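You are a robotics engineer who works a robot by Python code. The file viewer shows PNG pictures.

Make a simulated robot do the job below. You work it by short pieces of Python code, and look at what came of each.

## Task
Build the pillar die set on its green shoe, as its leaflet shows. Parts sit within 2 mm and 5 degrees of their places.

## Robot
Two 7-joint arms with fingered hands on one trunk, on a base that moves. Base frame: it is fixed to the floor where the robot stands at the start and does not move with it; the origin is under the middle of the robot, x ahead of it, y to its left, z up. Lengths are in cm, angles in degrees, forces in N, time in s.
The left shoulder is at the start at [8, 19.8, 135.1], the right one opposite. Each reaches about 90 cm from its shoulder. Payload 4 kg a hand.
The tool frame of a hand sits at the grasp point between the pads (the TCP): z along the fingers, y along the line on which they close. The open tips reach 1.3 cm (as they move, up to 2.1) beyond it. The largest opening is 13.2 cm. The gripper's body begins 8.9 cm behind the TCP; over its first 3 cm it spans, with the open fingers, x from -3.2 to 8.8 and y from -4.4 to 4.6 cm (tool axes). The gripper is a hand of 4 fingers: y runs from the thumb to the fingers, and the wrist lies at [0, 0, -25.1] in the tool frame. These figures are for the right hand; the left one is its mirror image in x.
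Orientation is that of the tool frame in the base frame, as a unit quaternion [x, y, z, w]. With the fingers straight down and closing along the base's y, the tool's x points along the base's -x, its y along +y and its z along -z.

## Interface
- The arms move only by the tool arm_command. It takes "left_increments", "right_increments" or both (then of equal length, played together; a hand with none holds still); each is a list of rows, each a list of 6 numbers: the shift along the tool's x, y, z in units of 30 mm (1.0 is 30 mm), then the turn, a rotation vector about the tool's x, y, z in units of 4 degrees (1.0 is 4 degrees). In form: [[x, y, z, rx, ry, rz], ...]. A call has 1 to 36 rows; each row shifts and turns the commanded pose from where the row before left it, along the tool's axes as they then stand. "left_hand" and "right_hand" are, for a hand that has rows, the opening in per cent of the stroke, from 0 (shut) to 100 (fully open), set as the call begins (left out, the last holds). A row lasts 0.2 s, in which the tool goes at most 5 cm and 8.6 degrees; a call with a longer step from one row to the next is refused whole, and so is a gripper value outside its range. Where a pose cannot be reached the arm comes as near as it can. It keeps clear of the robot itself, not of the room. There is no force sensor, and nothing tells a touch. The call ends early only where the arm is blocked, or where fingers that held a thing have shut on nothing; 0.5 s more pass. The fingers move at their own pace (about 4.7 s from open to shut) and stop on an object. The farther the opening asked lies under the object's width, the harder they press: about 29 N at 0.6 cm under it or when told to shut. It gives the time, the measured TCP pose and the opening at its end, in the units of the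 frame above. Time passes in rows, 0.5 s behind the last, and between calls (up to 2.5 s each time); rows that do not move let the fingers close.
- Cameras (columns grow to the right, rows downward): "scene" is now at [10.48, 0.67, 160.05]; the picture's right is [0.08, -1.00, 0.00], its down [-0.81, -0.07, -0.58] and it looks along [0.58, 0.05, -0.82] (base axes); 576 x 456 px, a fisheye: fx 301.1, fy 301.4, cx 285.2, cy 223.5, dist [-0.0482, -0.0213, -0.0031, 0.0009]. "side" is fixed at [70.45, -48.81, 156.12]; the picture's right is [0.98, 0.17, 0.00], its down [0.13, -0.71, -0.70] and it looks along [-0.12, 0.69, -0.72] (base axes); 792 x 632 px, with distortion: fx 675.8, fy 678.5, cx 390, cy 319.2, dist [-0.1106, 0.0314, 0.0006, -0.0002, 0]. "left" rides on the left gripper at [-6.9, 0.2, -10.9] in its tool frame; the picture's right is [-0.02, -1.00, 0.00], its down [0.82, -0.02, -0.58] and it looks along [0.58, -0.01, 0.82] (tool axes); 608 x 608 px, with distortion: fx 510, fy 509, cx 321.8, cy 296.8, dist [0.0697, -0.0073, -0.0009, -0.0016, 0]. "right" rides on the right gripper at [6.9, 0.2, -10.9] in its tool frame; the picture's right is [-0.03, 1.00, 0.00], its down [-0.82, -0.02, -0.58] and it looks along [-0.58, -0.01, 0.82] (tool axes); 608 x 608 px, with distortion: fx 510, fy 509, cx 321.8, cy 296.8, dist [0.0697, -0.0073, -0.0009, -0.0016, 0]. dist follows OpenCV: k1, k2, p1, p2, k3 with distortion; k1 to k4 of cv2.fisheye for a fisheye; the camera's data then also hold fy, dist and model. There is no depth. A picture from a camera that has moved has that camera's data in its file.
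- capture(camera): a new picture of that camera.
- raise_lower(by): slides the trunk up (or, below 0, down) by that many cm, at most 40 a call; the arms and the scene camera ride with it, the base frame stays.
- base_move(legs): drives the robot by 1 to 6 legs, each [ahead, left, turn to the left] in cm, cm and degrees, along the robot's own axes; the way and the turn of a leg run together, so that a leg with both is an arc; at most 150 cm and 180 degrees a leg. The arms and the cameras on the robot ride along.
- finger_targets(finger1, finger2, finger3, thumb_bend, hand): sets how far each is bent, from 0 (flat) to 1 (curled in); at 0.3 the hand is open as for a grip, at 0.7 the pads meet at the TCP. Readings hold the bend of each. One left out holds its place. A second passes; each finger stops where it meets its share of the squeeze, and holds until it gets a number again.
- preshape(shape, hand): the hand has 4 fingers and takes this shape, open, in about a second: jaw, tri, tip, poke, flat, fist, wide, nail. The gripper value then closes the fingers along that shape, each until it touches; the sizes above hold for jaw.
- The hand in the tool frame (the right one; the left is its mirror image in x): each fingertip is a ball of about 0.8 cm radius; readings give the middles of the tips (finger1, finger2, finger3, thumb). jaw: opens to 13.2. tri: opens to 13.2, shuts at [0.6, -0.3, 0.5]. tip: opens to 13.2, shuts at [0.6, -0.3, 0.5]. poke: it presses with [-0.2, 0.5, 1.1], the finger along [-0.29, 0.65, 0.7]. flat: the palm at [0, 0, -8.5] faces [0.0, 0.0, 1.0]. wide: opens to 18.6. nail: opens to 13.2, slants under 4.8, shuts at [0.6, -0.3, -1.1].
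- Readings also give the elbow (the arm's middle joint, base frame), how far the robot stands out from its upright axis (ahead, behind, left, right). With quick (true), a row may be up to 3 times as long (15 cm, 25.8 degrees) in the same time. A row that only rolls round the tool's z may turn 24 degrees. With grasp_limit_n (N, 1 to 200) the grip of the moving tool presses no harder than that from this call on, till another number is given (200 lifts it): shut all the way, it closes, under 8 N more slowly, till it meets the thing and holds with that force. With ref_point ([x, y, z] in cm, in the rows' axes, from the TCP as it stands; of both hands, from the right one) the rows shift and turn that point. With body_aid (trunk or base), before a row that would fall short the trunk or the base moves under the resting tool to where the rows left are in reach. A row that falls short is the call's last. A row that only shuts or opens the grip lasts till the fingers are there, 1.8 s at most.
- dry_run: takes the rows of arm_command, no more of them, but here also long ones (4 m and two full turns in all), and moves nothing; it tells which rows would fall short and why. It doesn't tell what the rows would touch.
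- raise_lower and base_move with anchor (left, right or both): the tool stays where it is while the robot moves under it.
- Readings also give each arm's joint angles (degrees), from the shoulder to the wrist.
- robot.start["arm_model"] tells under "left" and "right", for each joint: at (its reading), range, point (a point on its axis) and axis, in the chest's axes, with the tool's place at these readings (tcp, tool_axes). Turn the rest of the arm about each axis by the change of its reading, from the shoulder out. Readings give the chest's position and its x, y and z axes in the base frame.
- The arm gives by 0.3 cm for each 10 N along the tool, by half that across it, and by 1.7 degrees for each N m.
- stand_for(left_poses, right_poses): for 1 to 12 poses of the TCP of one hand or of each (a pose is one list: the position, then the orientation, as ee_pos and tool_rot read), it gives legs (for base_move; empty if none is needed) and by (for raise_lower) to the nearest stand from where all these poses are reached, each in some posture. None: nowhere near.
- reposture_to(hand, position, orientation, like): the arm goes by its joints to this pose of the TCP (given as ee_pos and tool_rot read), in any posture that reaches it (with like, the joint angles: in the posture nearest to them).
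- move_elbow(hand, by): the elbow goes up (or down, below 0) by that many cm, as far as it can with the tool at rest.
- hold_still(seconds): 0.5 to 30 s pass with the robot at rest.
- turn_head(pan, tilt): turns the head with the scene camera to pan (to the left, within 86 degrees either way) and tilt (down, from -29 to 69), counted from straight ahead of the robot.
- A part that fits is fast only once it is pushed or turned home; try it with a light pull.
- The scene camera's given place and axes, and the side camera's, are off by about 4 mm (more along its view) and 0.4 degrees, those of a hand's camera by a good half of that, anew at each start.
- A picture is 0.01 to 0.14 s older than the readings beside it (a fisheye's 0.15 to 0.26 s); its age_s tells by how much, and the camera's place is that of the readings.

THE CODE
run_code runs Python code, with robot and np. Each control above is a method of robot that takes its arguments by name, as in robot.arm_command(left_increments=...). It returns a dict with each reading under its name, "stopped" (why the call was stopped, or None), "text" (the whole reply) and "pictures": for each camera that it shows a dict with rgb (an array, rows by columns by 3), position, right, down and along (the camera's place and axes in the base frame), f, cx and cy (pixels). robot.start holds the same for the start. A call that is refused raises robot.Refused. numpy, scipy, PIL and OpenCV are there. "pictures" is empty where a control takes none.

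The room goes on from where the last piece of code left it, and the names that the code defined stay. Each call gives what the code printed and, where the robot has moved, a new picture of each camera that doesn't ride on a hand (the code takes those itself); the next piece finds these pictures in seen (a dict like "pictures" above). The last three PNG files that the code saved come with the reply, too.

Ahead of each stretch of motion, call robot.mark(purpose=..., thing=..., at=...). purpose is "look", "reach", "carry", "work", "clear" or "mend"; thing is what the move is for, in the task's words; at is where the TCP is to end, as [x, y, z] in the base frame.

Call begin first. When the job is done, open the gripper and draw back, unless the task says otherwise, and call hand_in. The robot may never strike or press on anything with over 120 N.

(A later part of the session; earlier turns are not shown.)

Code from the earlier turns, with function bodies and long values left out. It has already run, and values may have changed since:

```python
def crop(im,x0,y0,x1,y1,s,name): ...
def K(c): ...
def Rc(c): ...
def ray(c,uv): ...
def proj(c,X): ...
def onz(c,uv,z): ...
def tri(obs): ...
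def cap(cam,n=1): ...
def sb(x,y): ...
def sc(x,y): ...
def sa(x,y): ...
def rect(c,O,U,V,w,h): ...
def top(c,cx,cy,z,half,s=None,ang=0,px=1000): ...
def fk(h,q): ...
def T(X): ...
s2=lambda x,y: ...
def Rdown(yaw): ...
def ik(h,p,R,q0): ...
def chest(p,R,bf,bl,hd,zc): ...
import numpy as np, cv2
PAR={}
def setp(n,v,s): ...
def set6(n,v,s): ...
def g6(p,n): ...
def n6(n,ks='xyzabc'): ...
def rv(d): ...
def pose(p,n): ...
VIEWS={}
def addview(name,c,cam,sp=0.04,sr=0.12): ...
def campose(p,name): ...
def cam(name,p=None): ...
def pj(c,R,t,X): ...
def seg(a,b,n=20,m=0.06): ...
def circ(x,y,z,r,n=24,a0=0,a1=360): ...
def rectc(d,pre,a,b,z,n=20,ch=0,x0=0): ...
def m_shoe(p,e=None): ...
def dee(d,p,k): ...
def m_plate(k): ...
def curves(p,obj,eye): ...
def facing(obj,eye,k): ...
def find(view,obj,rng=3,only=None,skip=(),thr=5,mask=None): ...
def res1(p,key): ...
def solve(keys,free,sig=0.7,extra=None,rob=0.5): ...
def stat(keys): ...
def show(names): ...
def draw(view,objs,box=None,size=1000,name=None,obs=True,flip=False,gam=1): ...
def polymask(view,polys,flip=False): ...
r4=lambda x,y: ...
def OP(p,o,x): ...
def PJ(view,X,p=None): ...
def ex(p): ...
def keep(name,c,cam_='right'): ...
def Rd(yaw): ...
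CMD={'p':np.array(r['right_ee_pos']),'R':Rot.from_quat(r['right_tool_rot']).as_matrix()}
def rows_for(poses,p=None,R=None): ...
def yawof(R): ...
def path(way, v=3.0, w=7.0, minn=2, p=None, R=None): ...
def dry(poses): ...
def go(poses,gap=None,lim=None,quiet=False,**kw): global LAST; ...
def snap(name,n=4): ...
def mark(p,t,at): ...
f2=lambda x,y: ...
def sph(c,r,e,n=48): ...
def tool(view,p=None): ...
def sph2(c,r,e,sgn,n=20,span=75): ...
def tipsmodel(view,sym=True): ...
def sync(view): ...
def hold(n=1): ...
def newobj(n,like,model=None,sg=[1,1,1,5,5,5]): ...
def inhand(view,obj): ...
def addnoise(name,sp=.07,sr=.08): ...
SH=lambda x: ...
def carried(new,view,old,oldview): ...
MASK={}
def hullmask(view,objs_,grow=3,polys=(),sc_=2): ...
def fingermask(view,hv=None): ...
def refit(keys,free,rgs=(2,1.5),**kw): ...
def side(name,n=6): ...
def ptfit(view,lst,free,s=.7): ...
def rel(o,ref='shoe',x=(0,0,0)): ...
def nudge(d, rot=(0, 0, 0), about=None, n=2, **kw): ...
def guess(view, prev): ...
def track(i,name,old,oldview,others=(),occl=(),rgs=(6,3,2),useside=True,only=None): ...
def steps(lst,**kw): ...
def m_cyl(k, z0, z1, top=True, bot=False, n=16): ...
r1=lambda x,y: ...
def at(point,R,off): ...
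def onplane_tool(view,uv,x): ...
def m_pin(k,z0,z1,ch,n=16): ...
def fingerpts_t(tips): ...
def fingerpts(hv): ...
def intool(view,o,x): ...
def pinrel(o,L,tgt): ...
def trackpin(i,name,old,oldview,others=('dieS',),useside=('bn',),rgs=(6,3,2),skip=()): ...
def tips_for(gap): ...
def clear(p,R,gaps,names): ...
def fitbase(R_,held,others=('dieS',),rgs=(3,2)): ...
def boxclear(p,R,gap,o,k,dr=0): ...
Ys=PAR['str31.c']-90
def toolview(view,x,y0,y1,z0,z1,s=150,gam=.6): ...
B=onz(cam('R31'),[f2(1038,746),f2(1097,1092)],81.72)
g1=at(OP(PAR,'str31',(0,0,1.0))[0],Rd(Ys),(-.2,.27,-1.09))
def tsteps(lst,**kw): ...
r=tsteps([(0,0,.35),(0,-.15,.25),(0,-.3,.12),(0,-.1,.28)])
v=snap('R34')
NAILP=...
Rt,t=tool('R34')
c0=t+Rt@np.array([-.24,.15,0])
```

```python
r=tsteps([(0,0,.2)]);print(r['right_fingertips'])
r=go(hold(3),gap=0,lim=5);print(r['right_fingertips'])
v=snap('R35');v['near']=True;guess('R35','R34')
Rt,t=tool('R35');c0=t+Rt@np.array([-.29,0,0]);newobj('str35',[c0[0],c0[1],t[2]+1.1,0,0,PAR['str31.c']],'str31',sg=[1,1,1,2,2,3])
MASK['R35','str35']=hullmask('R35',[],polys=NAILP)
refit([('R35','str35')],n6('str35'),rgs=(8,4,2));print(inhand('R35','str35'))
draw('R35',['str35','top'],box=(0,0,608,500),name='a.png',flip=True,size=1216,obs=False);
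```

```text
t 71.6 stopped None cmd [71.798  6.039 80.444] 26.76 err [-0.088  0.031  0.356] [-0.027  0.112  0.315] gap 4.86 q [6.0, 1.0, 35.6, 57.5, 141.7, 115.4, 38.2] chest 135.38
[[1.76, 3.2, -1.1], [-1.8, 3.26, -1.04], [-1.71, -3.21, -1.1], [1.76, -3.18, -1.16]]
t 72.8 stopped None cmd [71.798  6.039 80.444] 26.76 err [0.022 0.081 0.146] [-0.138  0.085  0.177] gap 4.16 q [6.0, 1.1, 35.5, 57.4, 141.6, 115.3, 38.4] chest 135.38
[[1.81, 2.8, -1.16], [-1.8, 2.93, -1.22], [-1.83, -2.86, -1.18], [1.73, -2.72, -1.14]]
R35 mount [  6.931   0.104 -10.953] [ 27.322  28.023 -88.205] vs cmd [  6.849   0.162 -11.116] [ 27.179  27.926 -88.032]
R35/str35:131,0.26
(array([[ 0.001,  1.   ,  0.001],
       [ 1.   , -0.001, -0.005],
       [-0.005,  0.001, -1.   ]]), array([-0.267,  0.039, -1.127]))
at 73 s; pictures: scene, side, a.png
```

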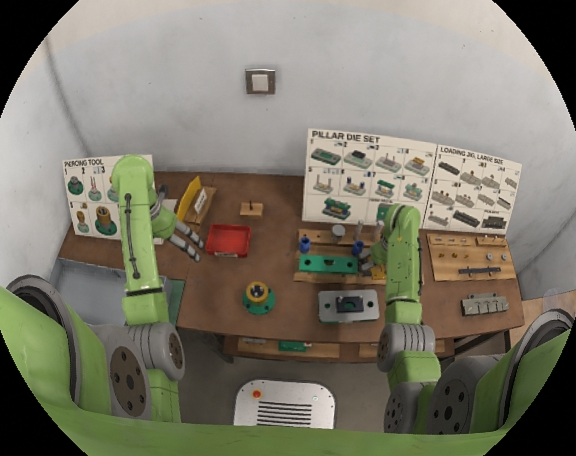

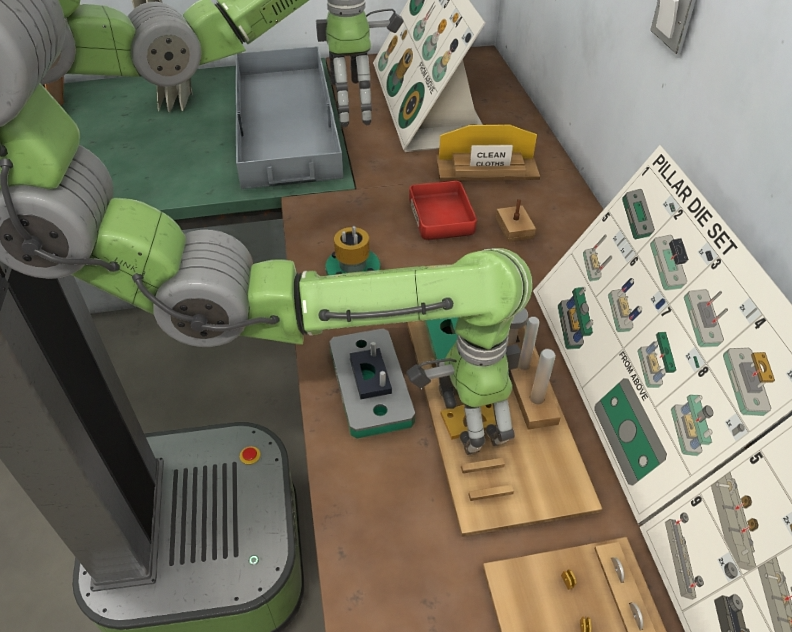

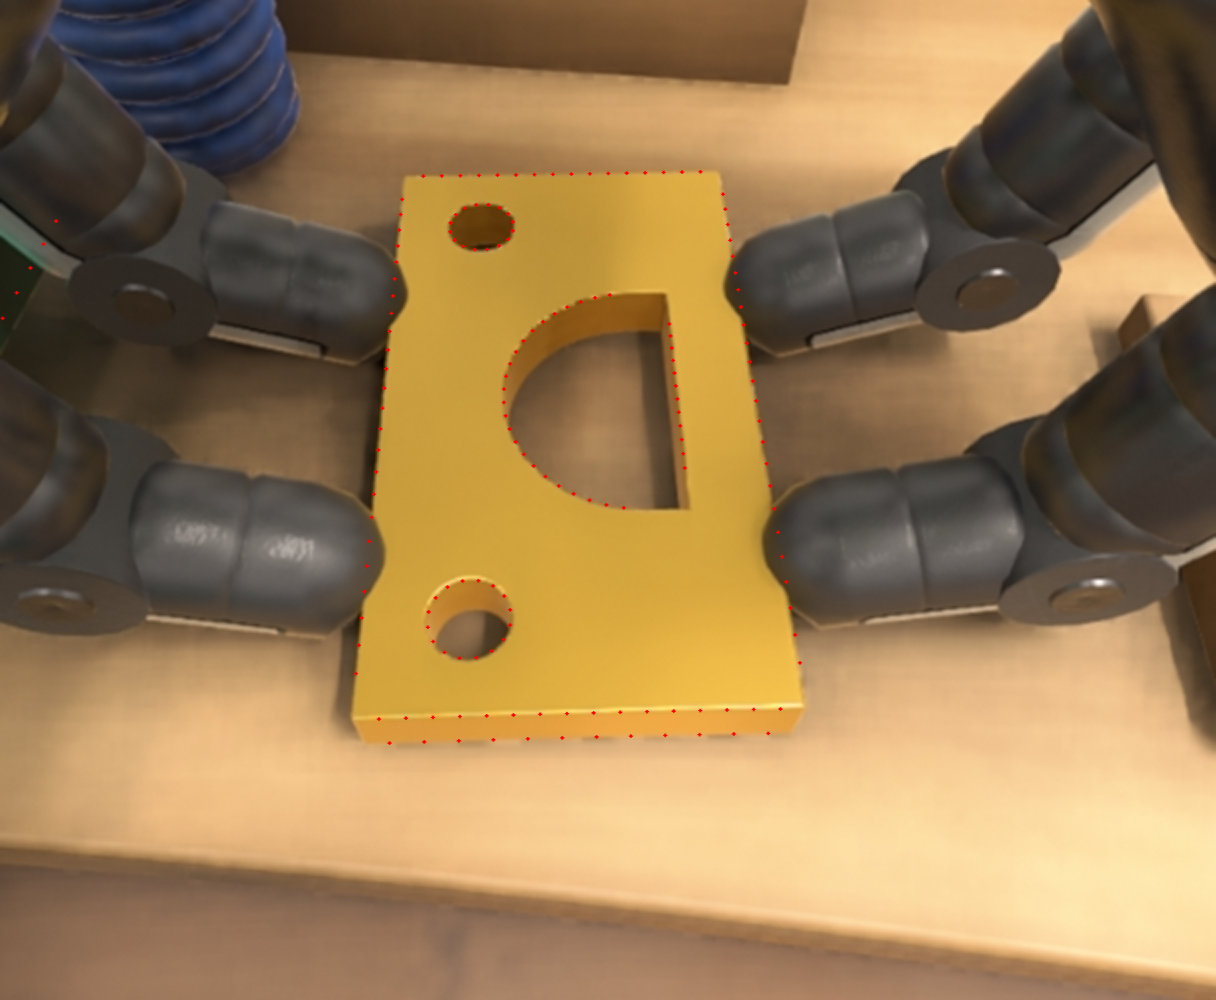

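```python
mark('carry','stripper plate',SH((0,0,0.8)))
r=steps([(0,0,.4),(0,0,.6),(0,0,.5)]);print(r['right_fingertips'])
def chk(i,old,oldv):
    R_='R%d'%i;o='str%d'%i;v=snap(R_);v['near']=True
    carried(o,R_,old,oldv);MASK[R_,o]=hullmask(R_,[],polys=NAILP)
    refit([(R_,o)],n6(o),rgs=(6,3,1.5));print(inhand(R_,o))
    draw(R_,[o],box=(0,0,608,500),name='a.png',flip=True,size=1216,obs=False)
chk(36,'str35','R35')
```

```text
t 73.9 stopped None cmd [71.798  6.039 81.944] 26.76 err [-0.138 -0.089  0.116] [-0.164  0.196  0.177] gap 4.07 q [6.1, 0.0, 37.8, 58.4, 139.7, 118.6, 36.5] chest 135.37
[[1.76, 2.92, -1.14], [-1.88, 2.84, -1.11], [-1.76, -2.8, -1.06], [1.89, -2.8, -1.15]]
R36 mount [  6.826   0.091 -10.73 ] [ 27.316  28.265 -88.172] vs cmd [  6.943   0.064 -10.876] [ 27.107  28.062 -88.027]
R36/str36:127,0.30
(array([[-0.   ,  1.   , -0.001],
       [ 1.   ,  0.   , -0.009],
       [-0.009, -0.001, -1.   ]]), array([-0.263,  0.032, -1.067]))
at 74 s; pictures: scene, side, a.png
```

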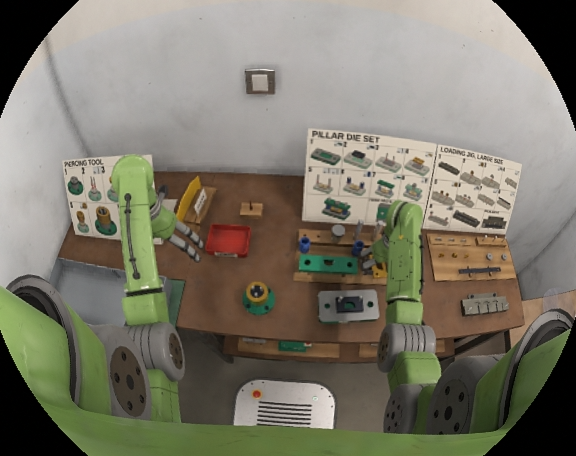

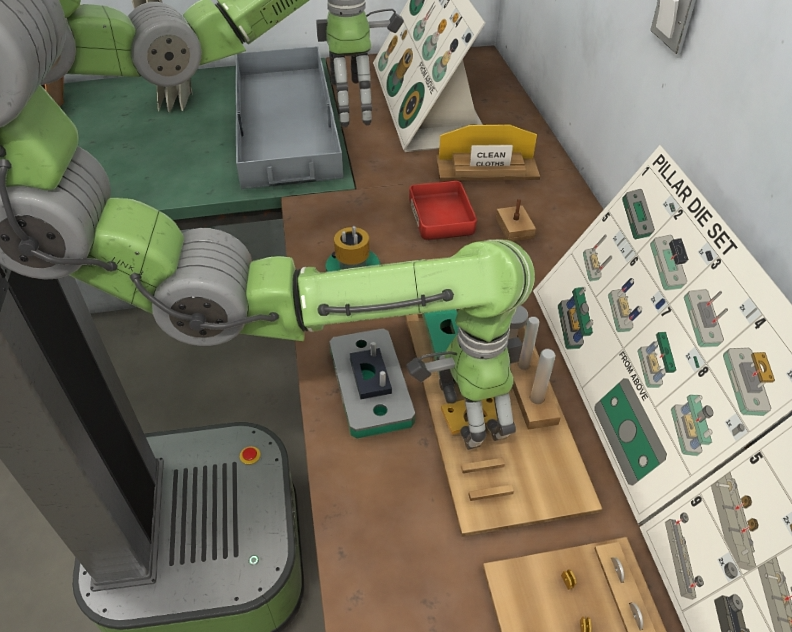

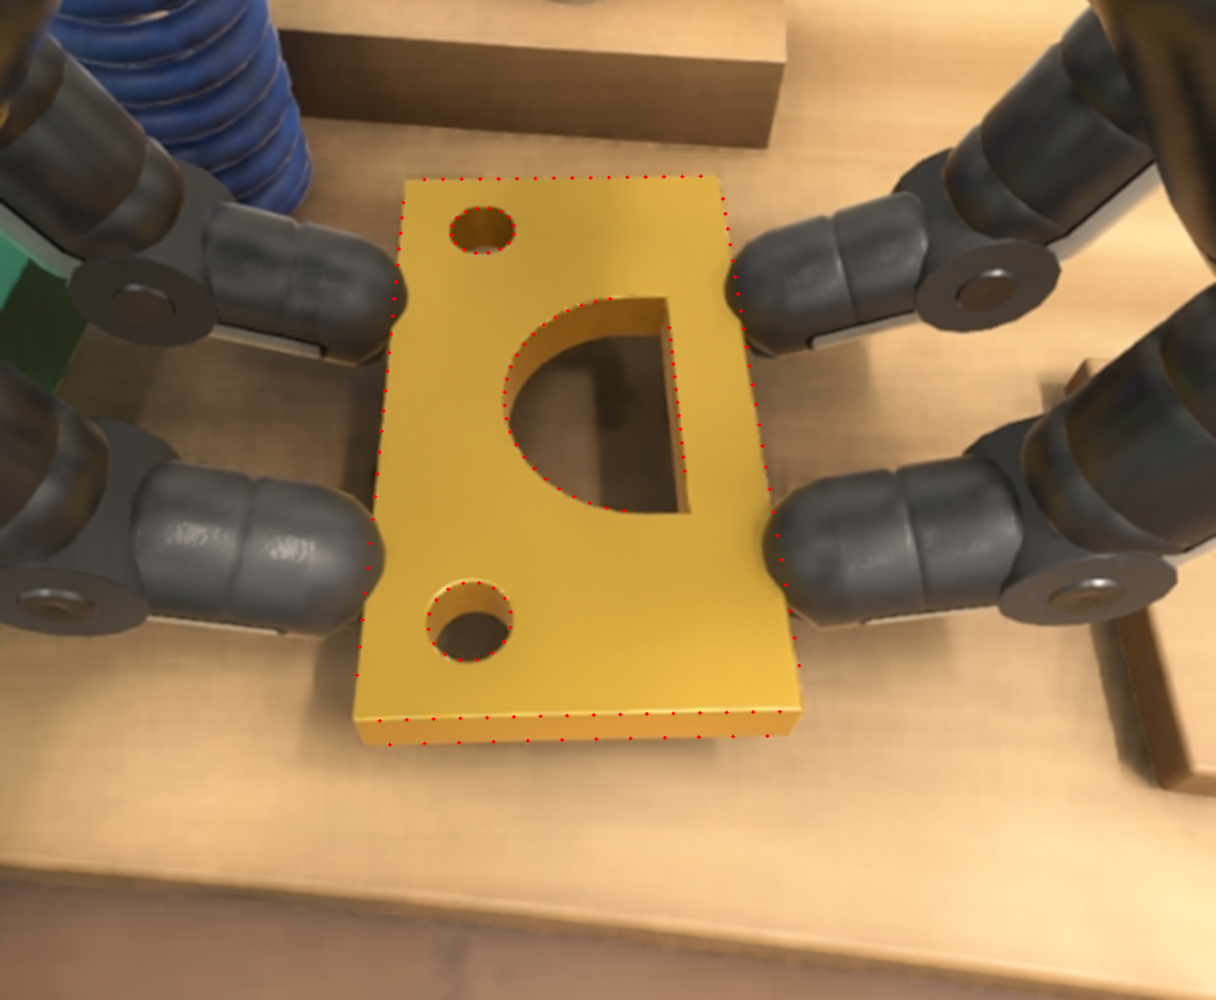

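```python
r=steps([(0,0,.6),(0,0,.8),(0,0,.6)]);print(r['right_fingertips'])
chk(37,'str36','R36')
```

```text
t 74.9 stopped None cmd [71.798  6.039 83.944] 26.76 err [-0.098  0.051  0.146] [-0.164  0.196  0.177] gap 4.07 q [5.9, -1.4, 41.0, 59.5, 137.1, 123.1, 34.0] chest 135.37
[[1.76, 2.92, -1.14], [-1.88, 2.84, -1.11], [-1.76, -2.8, -1.06], [1.89, -2.8, -1.15]]
R37 mount [  6.974   0.154 -10.85 ] [ 27.252  28.157 -88.303] vs cmd [  6.992   0.234 -11.026] [ 27.042  27.955 -88.157]
R37/str37:128,0.27
(array([[ 0.   ,  1.   ,  0.001],
       [ 1.   , -0.   , -0.01 ],
       [-0.01 ,  0.001, -1.   ]]), array([-0.266,  0.031, -1.065]))
at 75 s; pictures: scene, side, a.png
```

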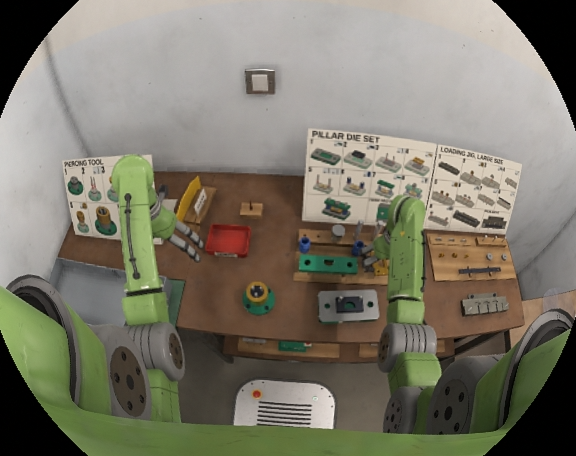

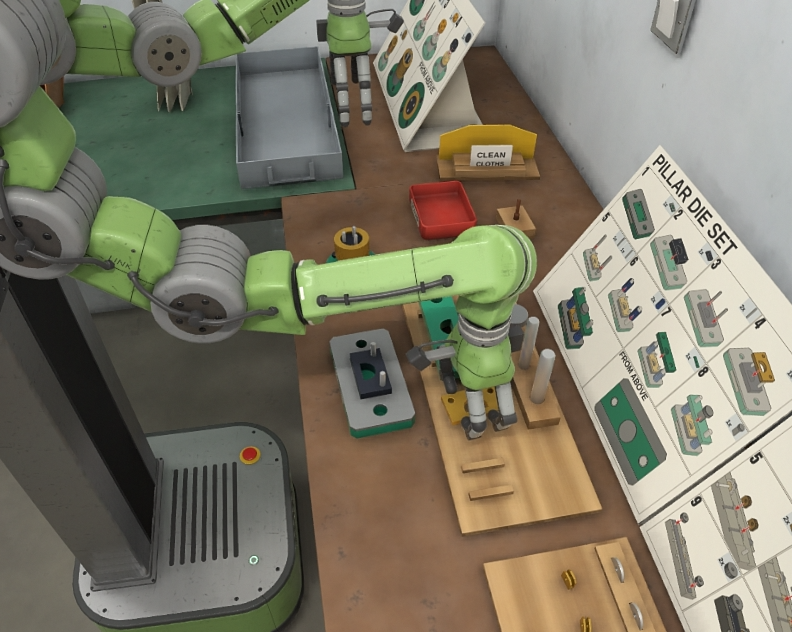

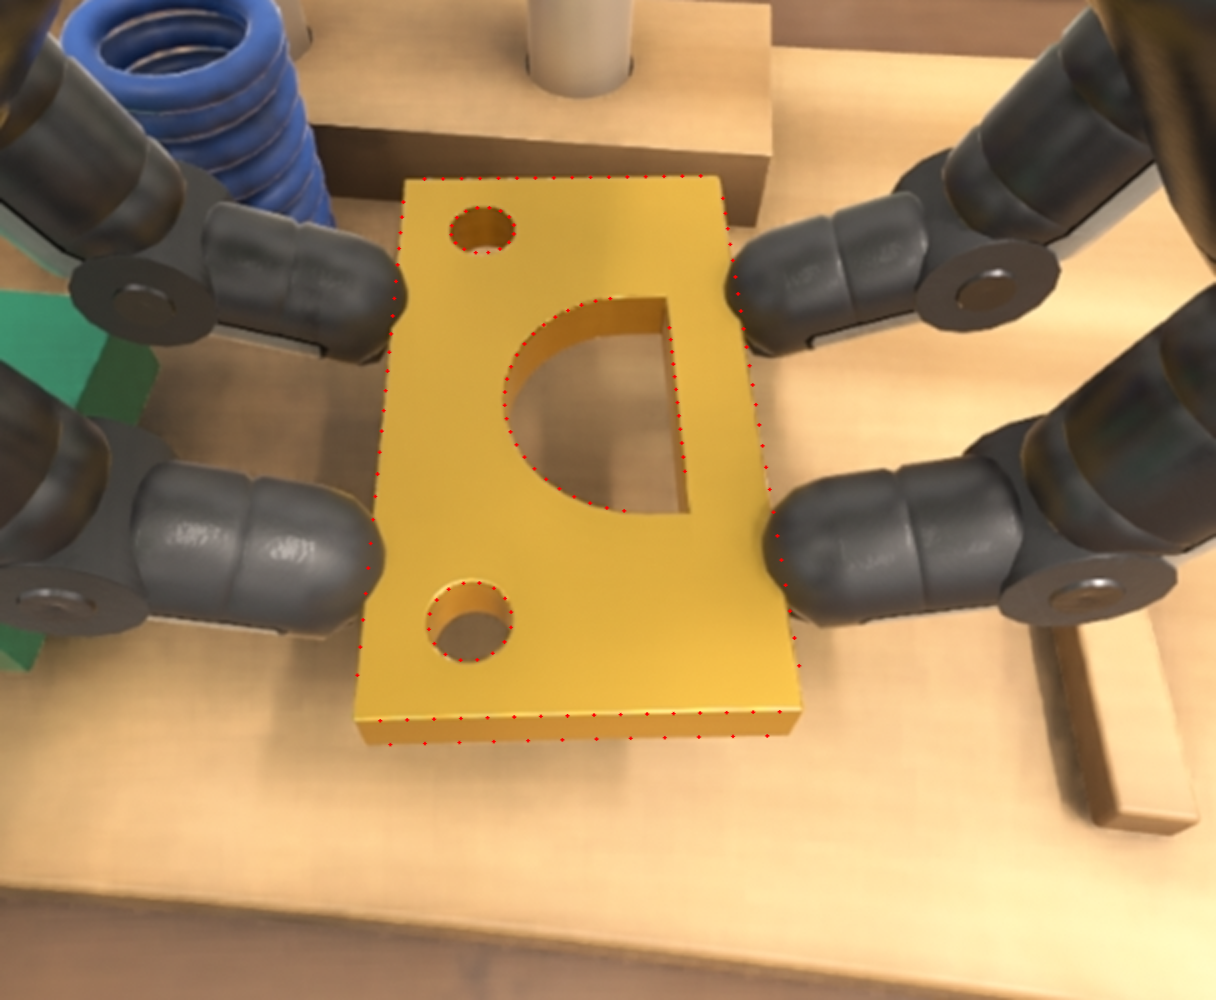

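```python
def hand_for(view,o,pos,Ro):
    Ri,pi=inhand(view,o);Rt=Ro@Ri.T;return np.array(pos)-Rt@pi,Rt
sync('R37');p0=CMD['p']
g,Rg=hand_for('R37','str37',SH((.05,.05,3.41+.8+.8)),rv([0,0,PAR['shoe.c']+.4]))
ps=path([(p0+[-3,-1,2.5],Rd(18)),((63,6.5,87.6),Rd(-22)),(g+[.3,-.2,1],Rd(yawof(Rg)+2)),(g,Rg)],v=2.2,w=7);print(len(ps));dry(ps)
print([min(clear(p,R,(9,),['sprR','pilB','pilA']).values()) for p,R in ps])
r=go(ps);print(r['right_fingertips'])
_fm=fingermask
def fingermask(view,hv=None):
    if hv is None and VIEWS[view]['tips'][0,2]<-.5: return hullmask(view,[],polys=NAILP+[[(0,0),(140,0),(140,370),(0,400)],[(1000,0),(1216,0),(1216,400),(960,380),(1080,200)],[(1050,640),(1216,500),(1216,700)]])
    return _fm(view,hv)
v=snap('R38');v['near']=True;side('S38',8)
carried('str38','R38','str37','R37')
draw('R38',['str38','dieS','shoe','dowL','dowR'],box=(0,0,608,608),name='a.png',flip=True,size=1216,obs=False);draw('S38',['str38','dieS'],name='b.png',size=900);
```

```text
16
every row is in reach
right fingertips at the last pose, as now bent (base frame): [[58.9, 13.7, 87.1], [60.4, 10.4, 87.1], [55.2, 8.1, 87.2], [53.7, 11.3, 87.2]]
[2.4, 3.48, 4.46, 4.96, 5.28, 5.51, 5.72, 6.0, 6.38, 6.8, 7.24, 7.75, 8.3, 8.88, 9.21, 9.19]
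t 78.6 stopped None cmd [56.92  10.765 86.074] -65.82 err [ 0.14  -0.065  0.016] [-0.047  0.124  0.06 ] gap 4.07 q [-8.5, -21.4, 37.3, 93.2, 125.1, 141.5, 128.9] chest 135.46
[[1.76, 2.92, -1.14], [-1.88, 2.84, -1.11], [-1.87, -2.62, -1.1], [1.78, -2.7, -1.16]]
R38 mount [  7.077   0.2   -10.974] [ 27.483  27.902 -88.324] vs cmd [  6.959   0.319 -10.992] [ 27.386  27.977 -88.227]
at 79 s; pictures: scene, side, a.png, b.png
```

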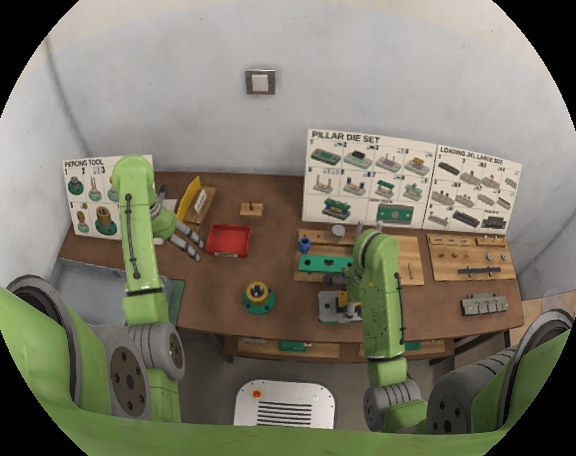

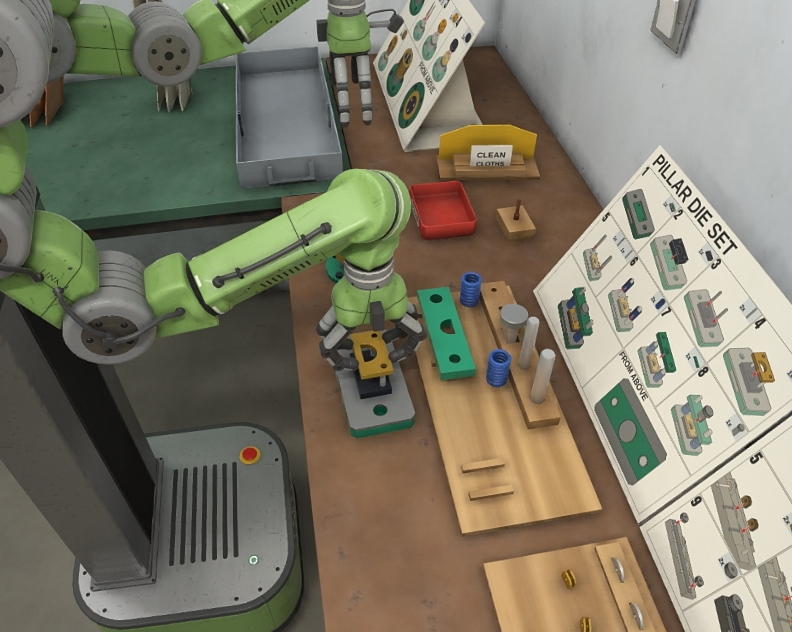

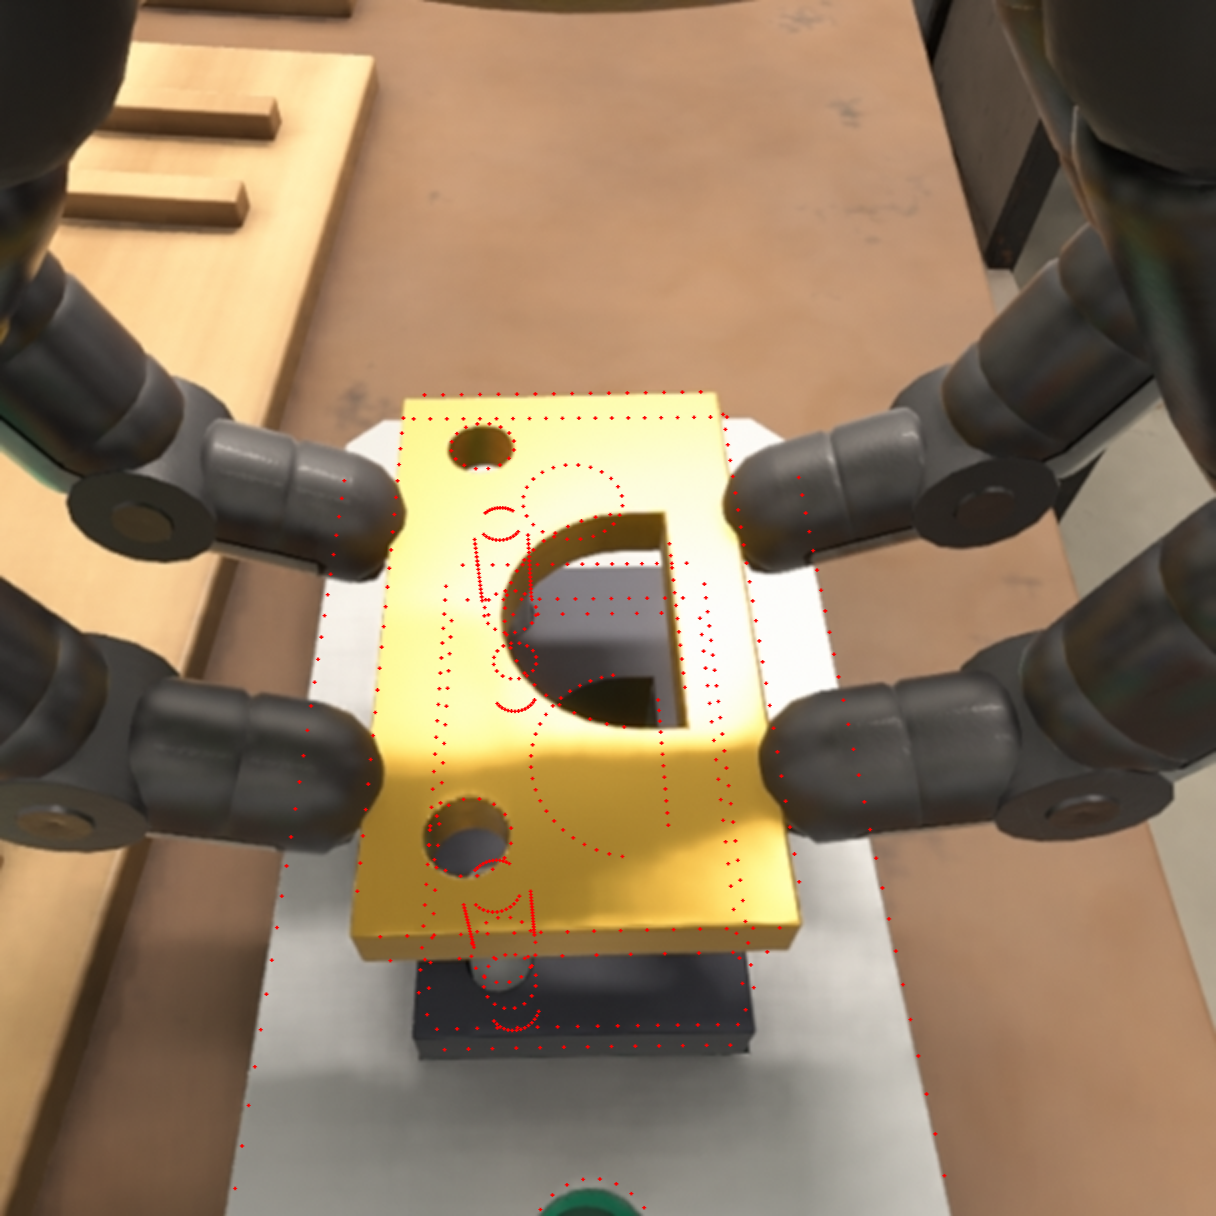

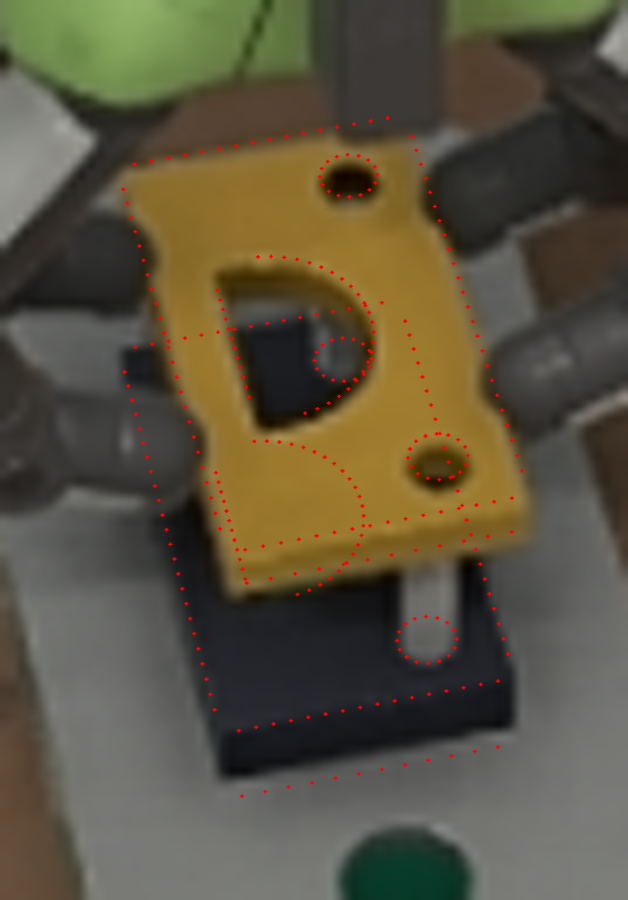

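```python
XS={}
ptfit('R38',[('dieS',(2.2,3.8,0),f2(413,1037)),('dieS',(-2.2,3.8,0),f2(755,1031)),('dieS',(-1.25,-1.54,0),f2(654,677))],n6('vR38'))
carried('str38','R38','str37','R37')
ks=fitbase('R38',['str38','dowL','dowR'],rgs=(2,1.5));carried('str38','R38','str37','R37')
MASK['R38','str38']=fingermask('R38')
refit(ks+[('R38','str38'),('S38','str38')],n6('vR38')+n6('str38'),rgs=(2,1.2))
def strrel(o):
    Rs,_=pose(PAR,'shoe')
    e=[(OP(PAR,o,(1.1,s*2.8,-.8))[0]-g6(PAR,d)[:3])@Rs for s,d in((1,'dowL'),(-1,'dowR'))]
    print('L',e[0],'R',e[1],'mean',(e[0]+e[1])/2,'rel',rel(o))
strrel('str38');print(inhand('R38','str38')[1],tool('R38')[1]-CMD['p']);show(n6('str38'))
draw('R38',['str38','dieS','shoe'],box=(100,0,520,440),name='a.png',flip=True,size=1100);draw('S38',['str38'],name='b.png',size=700);
```

```text
R38/shoe:36,0.14 R38/dieS:13,0.29
R38/shoe:36,0.12 R38/dieS:13,0.18 R38/str38:128,0.27 S38/str38:149,0.16
L [ 0.147 -0.017  0.821] R [ 0.119 -0.074  0.743] mean [ 0.133 -0.045  0.782] rel (array([ 0.205, -0.004,  5.011]), array([0.773, 1.03 , 0.366]))
[-0.266  0.065 -1.064] [ 0.131 -0.001  0.002]
str38.x=57.232(0.008) str38.y=10.551(0.007) str38.z=87.139(0.012) str38.a=0.288(0.166) str38.b=1.255(0.236) str38.c=24.165(0.098)
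at 79 s; pictures: a.png, b.png
```

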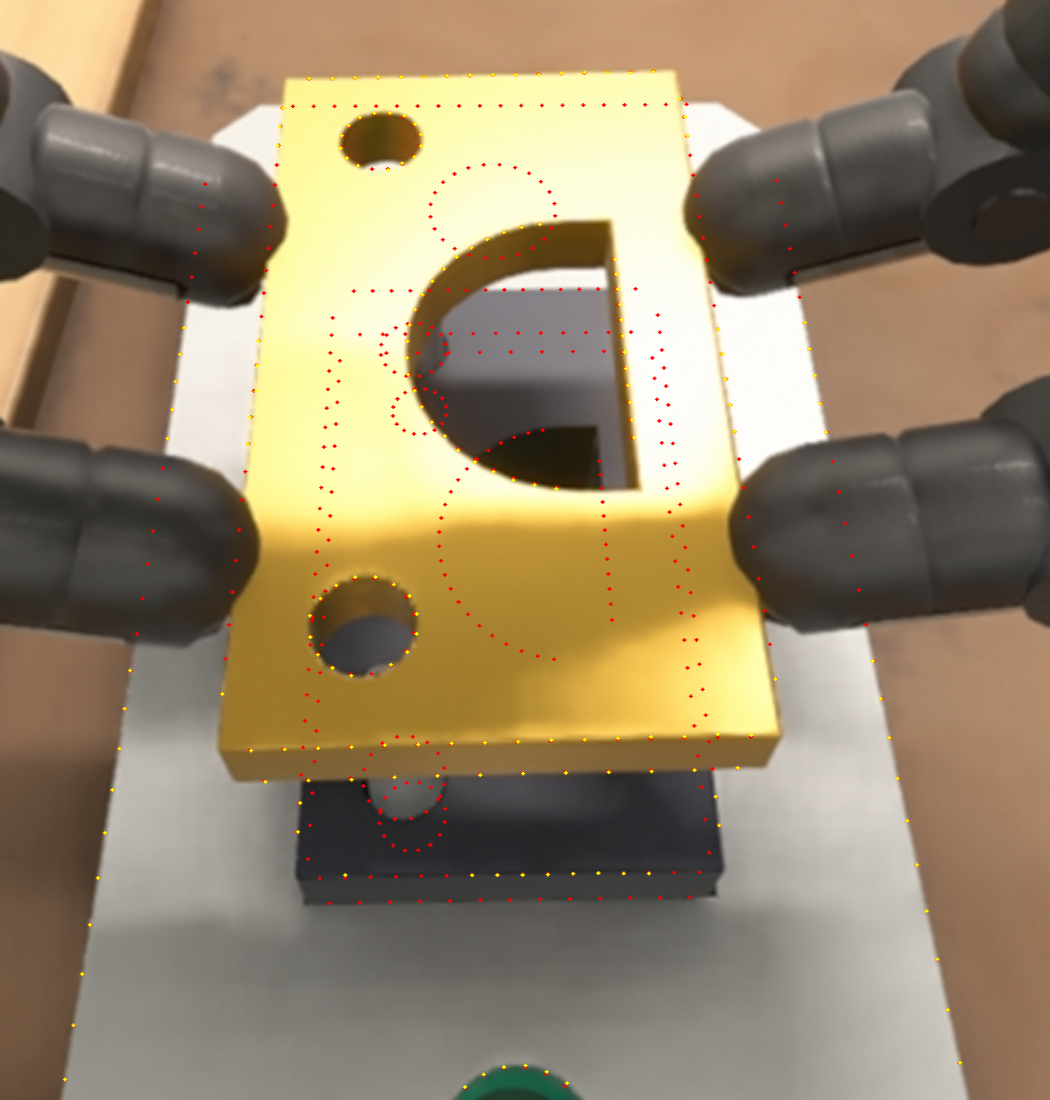

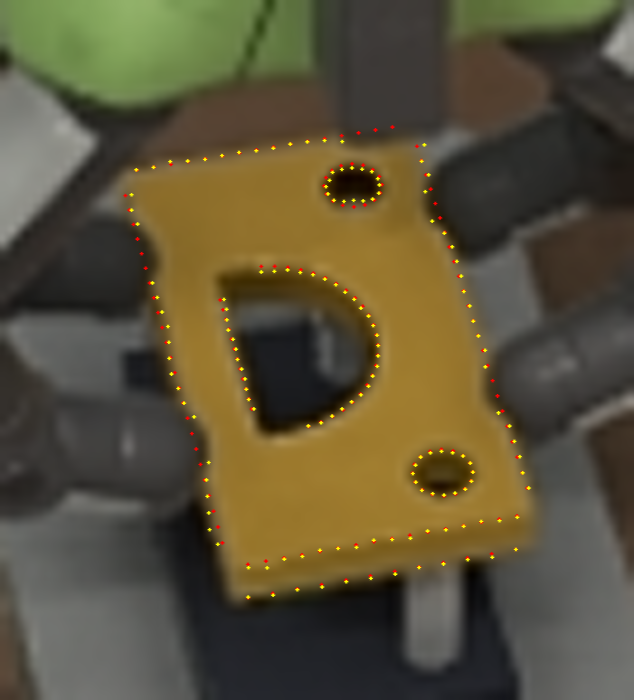

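```python
sync('R38')
nudge((-.135,.04,-.64),rot=(-.3,-.4,.1),about=OP(PAR,'str38',(1.1,0,-.8))[0],n=2)
def trackplate(i,name,old,oldv,held=('dowL','dowR'),others=('dieS',),rgs=(5,3,1.5)):
    R_,S_,o='R%d'%i,'S%d'%i,name+str(i)
    v=snap(R_);v['near']=True;side(S_,8);guess(R_,oldv)
    carried(o,R_,old,oldv);ks=fitbase(R_,[o]+list(held),others,rgs=rgs);carried(o,R_,old,oldv)
    MASK[R_,o]=fingermask(R_)
    refit(ks+[(R_,o),(S_,o)],n6('v'+R_)+n6(o),rgs=(3,2,1.2));print(inhand(R_,o)[1],tool(R_)[1]-CMD['p'])
trackplate(39,'str','str38','R38');strrel('str39')
draw('R39',['str39','dieS','shoe','dowL'],box=(100,0,520,440),name='a.png',flip=True,size=1100);
```

```text
t 79.3 stopped None cmd [56.914 10.744 85.427] -65.66 err [-0.144 -0.014 -0.087] [ 0.247  0.256 -0.102] gap 4.07 q [-8.7, -21.1, 35.3, 94.0, 127.0, 138.9, 131.0] chest 135.46
R39 mount [  7.05    0.39  -10.883] [ 27.442  27.958 -88.332] vs cmd [  7.033   0.291 -10.835] [ 27.06   27.832 -88.445]
R39/shoe:37,0.15 R39/dieS:10,0.88
R39/shoe:37,0.21 R39/dieS:10,0.79 R39/str39:127,0.32 S39/str39:148,0.16
[-0.276  0.058 -1.039] [-0.033  0.045 -0.116]
L [-0.011  0.066  0.039] R [-0.024  0.009 -0.035] mean [-0.018  0.037  0.002] rel (array([0.046, 0.076, 4.22 ]), array([0.742, 0.435, 0.518]))
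at 79 s; pictures: scene, side, a.png
```

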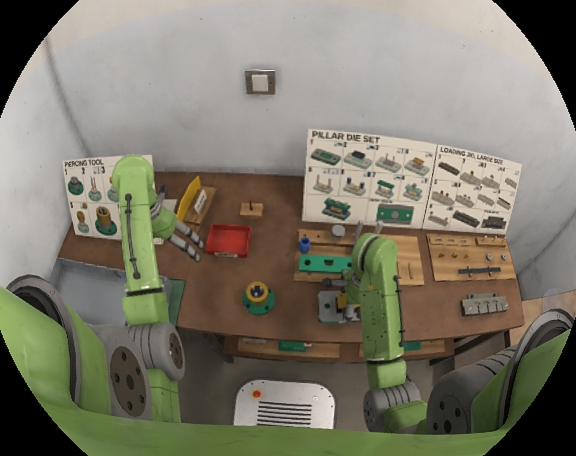

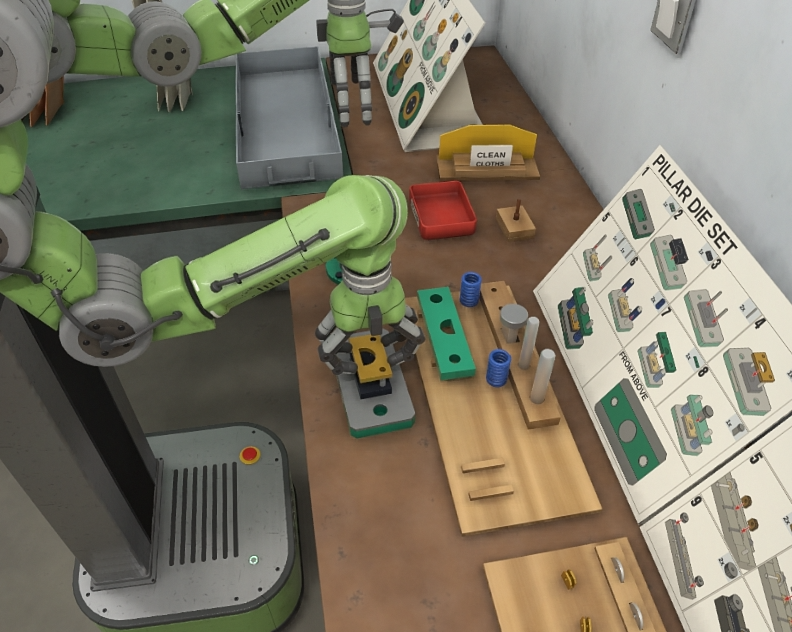

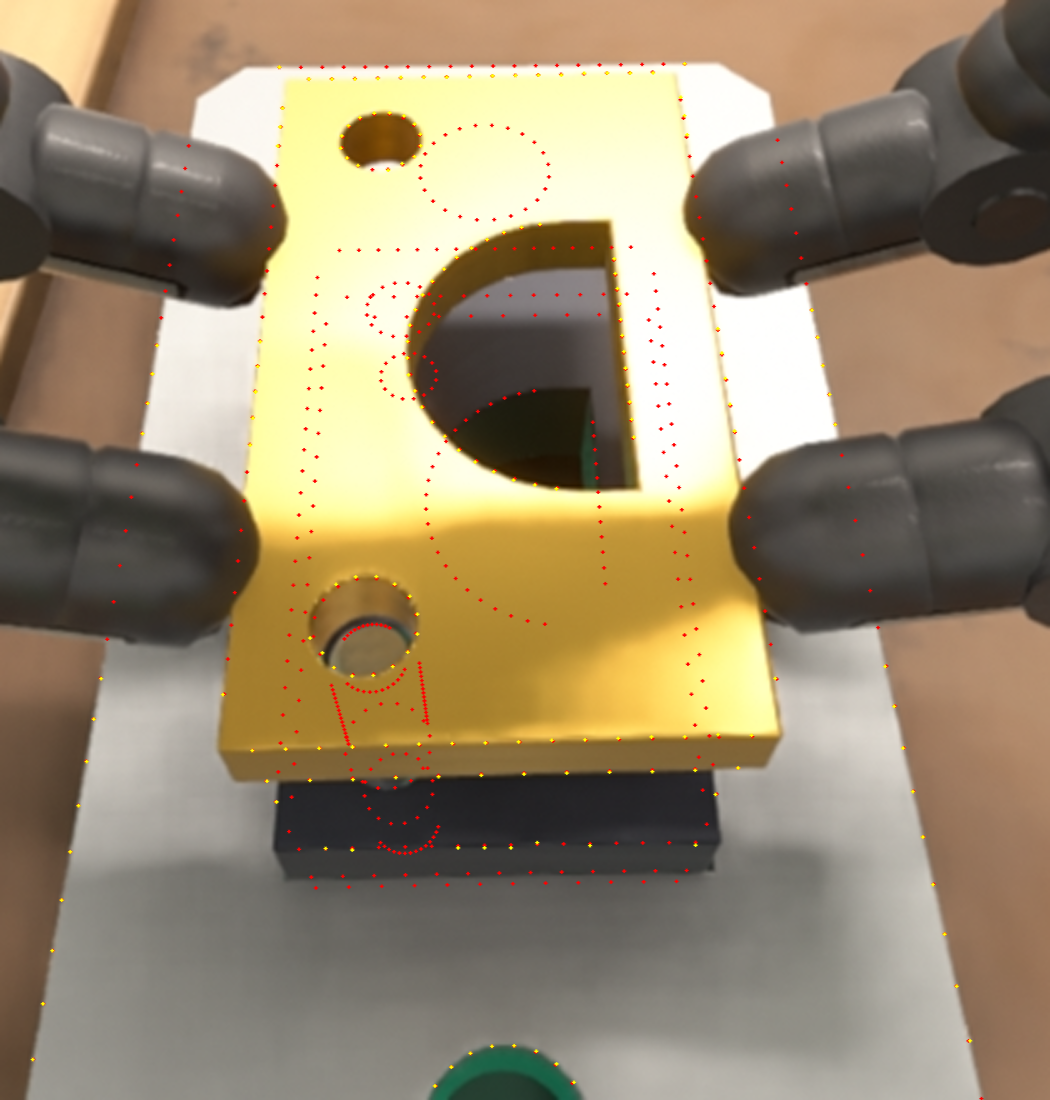

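```python
r=steps([(.015,-.03,-.15),(0,0,-.25),(0,0,-.3),(0,0,-.3)]);print(r['right_fingertips'])
trackplate(40,'str','str39','R39');strrel('str40')
draw('R40',['str40','dieS','shoe','dowL','dowR'],box=(100,0,520,480),name='a.png',flip=True,size=1100);
```

```text
t 80.6 stopped None cmd [56.939 10.723 84.427] -65.66 err [-0.059  0.167 -0.027] [ 0.247  0.256 -0.102] gap 4.07 q [-8.8, -20.3, 33.4, 93.8, 128.8, 136.4, 132.8] chest 135.46
[[1.76, 2.92, -1.14], [-1.88, 2.84, -1.11], [-1.87, -2.62, -1.1], [1.78, -2.7, -1.16]]
R40 mount [  6.879   0.235 -11.032] [ 27.387  28.026 -88.292] vs cmd [  6.991   0.288 -11.045] [ 27.006  27.9   -88.404]
R40/shoe:58,0.13 R40/dieS:10,0.77
R40/shoe:57,0.12 R40/dieS:10,0.72 R40/str40:127,0.29 S40/str40:135,0.22
[-0.27   0.061 -1.046] [-0.02   0.115 -0.027]
L [ 0.047  0.1   -0.866] R [ 0.028  0.043 -0.948] mean [ 0.037  0.072 -0.907] rel (array([0.105, 0.111, 3.316]), array([0.821, 0.751, 0.448]))
at 81 s; pictures: scene, side, a.png
```

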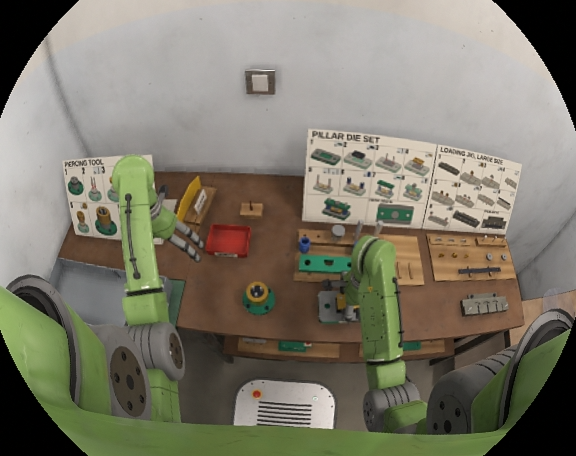

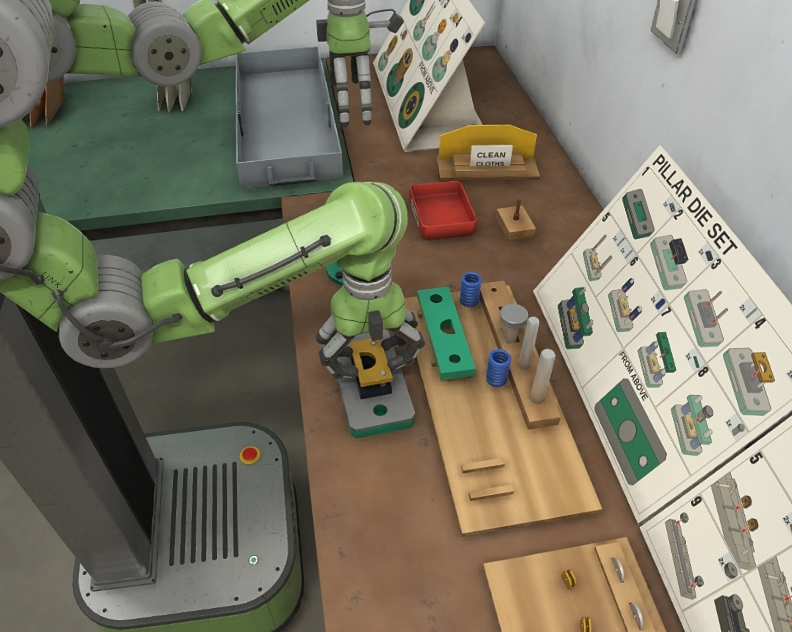

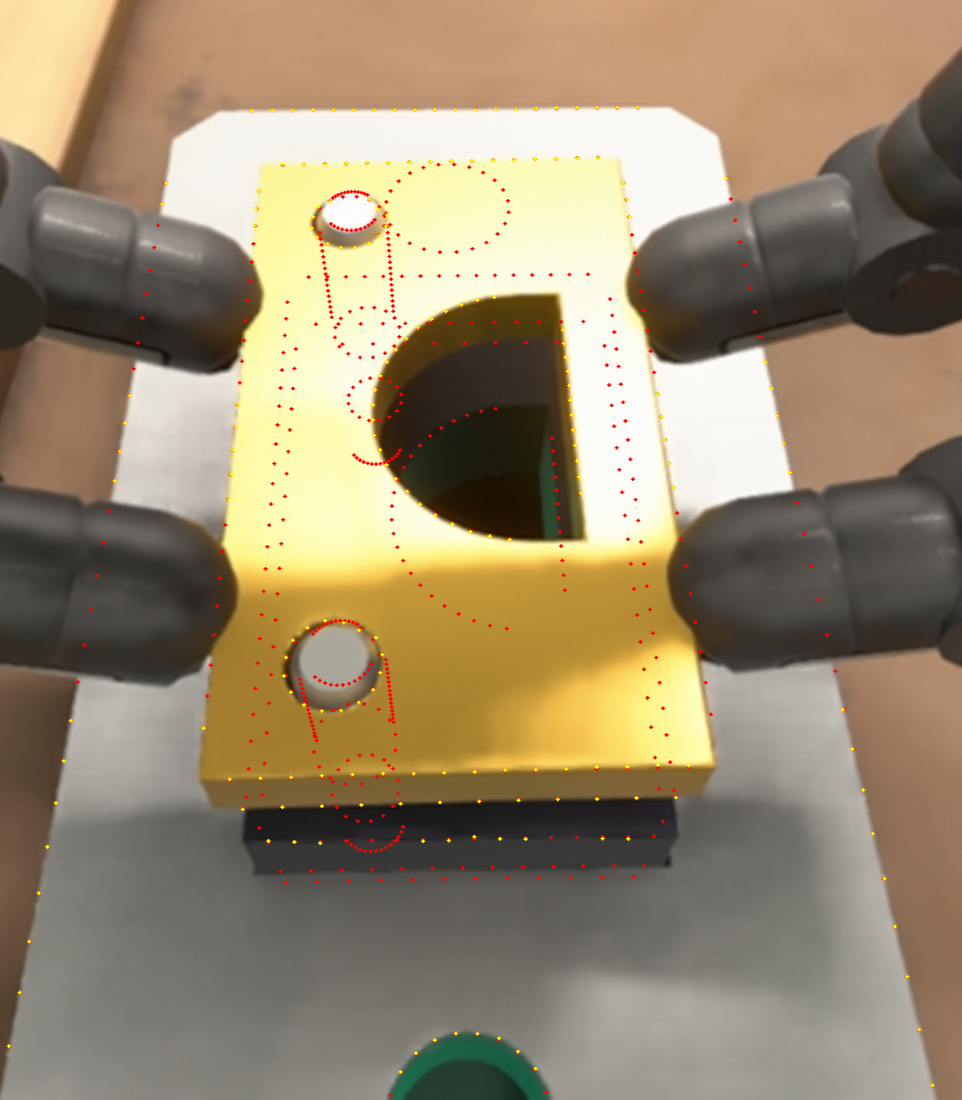

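```python
r=steps([(-.04,-.05,-.35),(-.03,-.03,-.45),(0,0,-.4),(0,0,-.28)])
trackplate(41,'str','str40','R40',others=());strrel('str41')
h=rel('str41')[0][2]
if h<2.05:
    mark('clear','stripper plate',CMD['p']+[0,0,8])
    r=go(hold(1),gap=5.2);print(r['right_fingertips'])
    trackplate(42,'str','str41','R41',others=());strrel('str42')
    draw('R42',['str42','shoe','dowL','dowR'],box=(0,0,608,520),name='a.png',flip=True,size=1216);
```

```text
t 81.6 stopped None cmd [56.908 10.621 82.947] -65.66 err [0.062 0.219 0.113] [ 0.281  0.098 -0.102] gap 4.07 q [-8.5, -19.4, 30.7, 93.4, 131.4, 132.6, 135.2] chest 135.47
R41 mount [  6.709  -0.005 -10.915] [ 27.456  28.105 -88.251] vs cmd [  6.825   0.148 -11.064] [ 27.224  27.886 -88.407]
R41/shoe:67,0.15
R41/shoe:67,0.13 R41/str41:113,0.42 S41/str41:135,0.17
[-0.269  0.06  -1.072] [0.035 0.057 0.021]
L [ 0.012 -0.065 -2.301] R [-0.018 -0.123 -2.307] mean [-0.003 -0.094 -2.304] rel (array([ 0.059, -0.042,  1.911]), array([0.046, 0.284, 0.332]))
t 82.7 stopped None cmd [56.908 10.621 82.947] -65.66 err [0.032 0.239 0.073] [ 0.281  0.098 -0.102] gap 5.07 q [-8.5, -19.4, 30.6, 93.4, 131.5, 132.5, 135.3] chest 135.46
[[1.71, 3.39, -0.89], [-1.78, 3.4, -0.77], [-1.81, -3.39, -0.77], [1.9, -3.31, -0.79]]
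R42 mount [  6.69   -0.013 -10.905] [ 27.438  28.068 -88.222] vs cmd [  6.838   0.121 -11.014] [ 27.206  27.849 -88.378]
R42/shoe:68,0.15
R42/shoe:67,0.15 R42/str42:115,0.34 S42/str42:144,0.16
[-0.292  0.073 -1.122] [ 0.006  0.077 -0.026]
L [ 0.005 -0.056 -2.293] R [-0.015 -0.114 -2.304] mean [-0.005 -0.085 -2.298] rel (array([ 0.054, -0.036,  1.913]), array([0.095, 0.109, 0.441]))
at 83 s; pictures: scene, side, a.png
```

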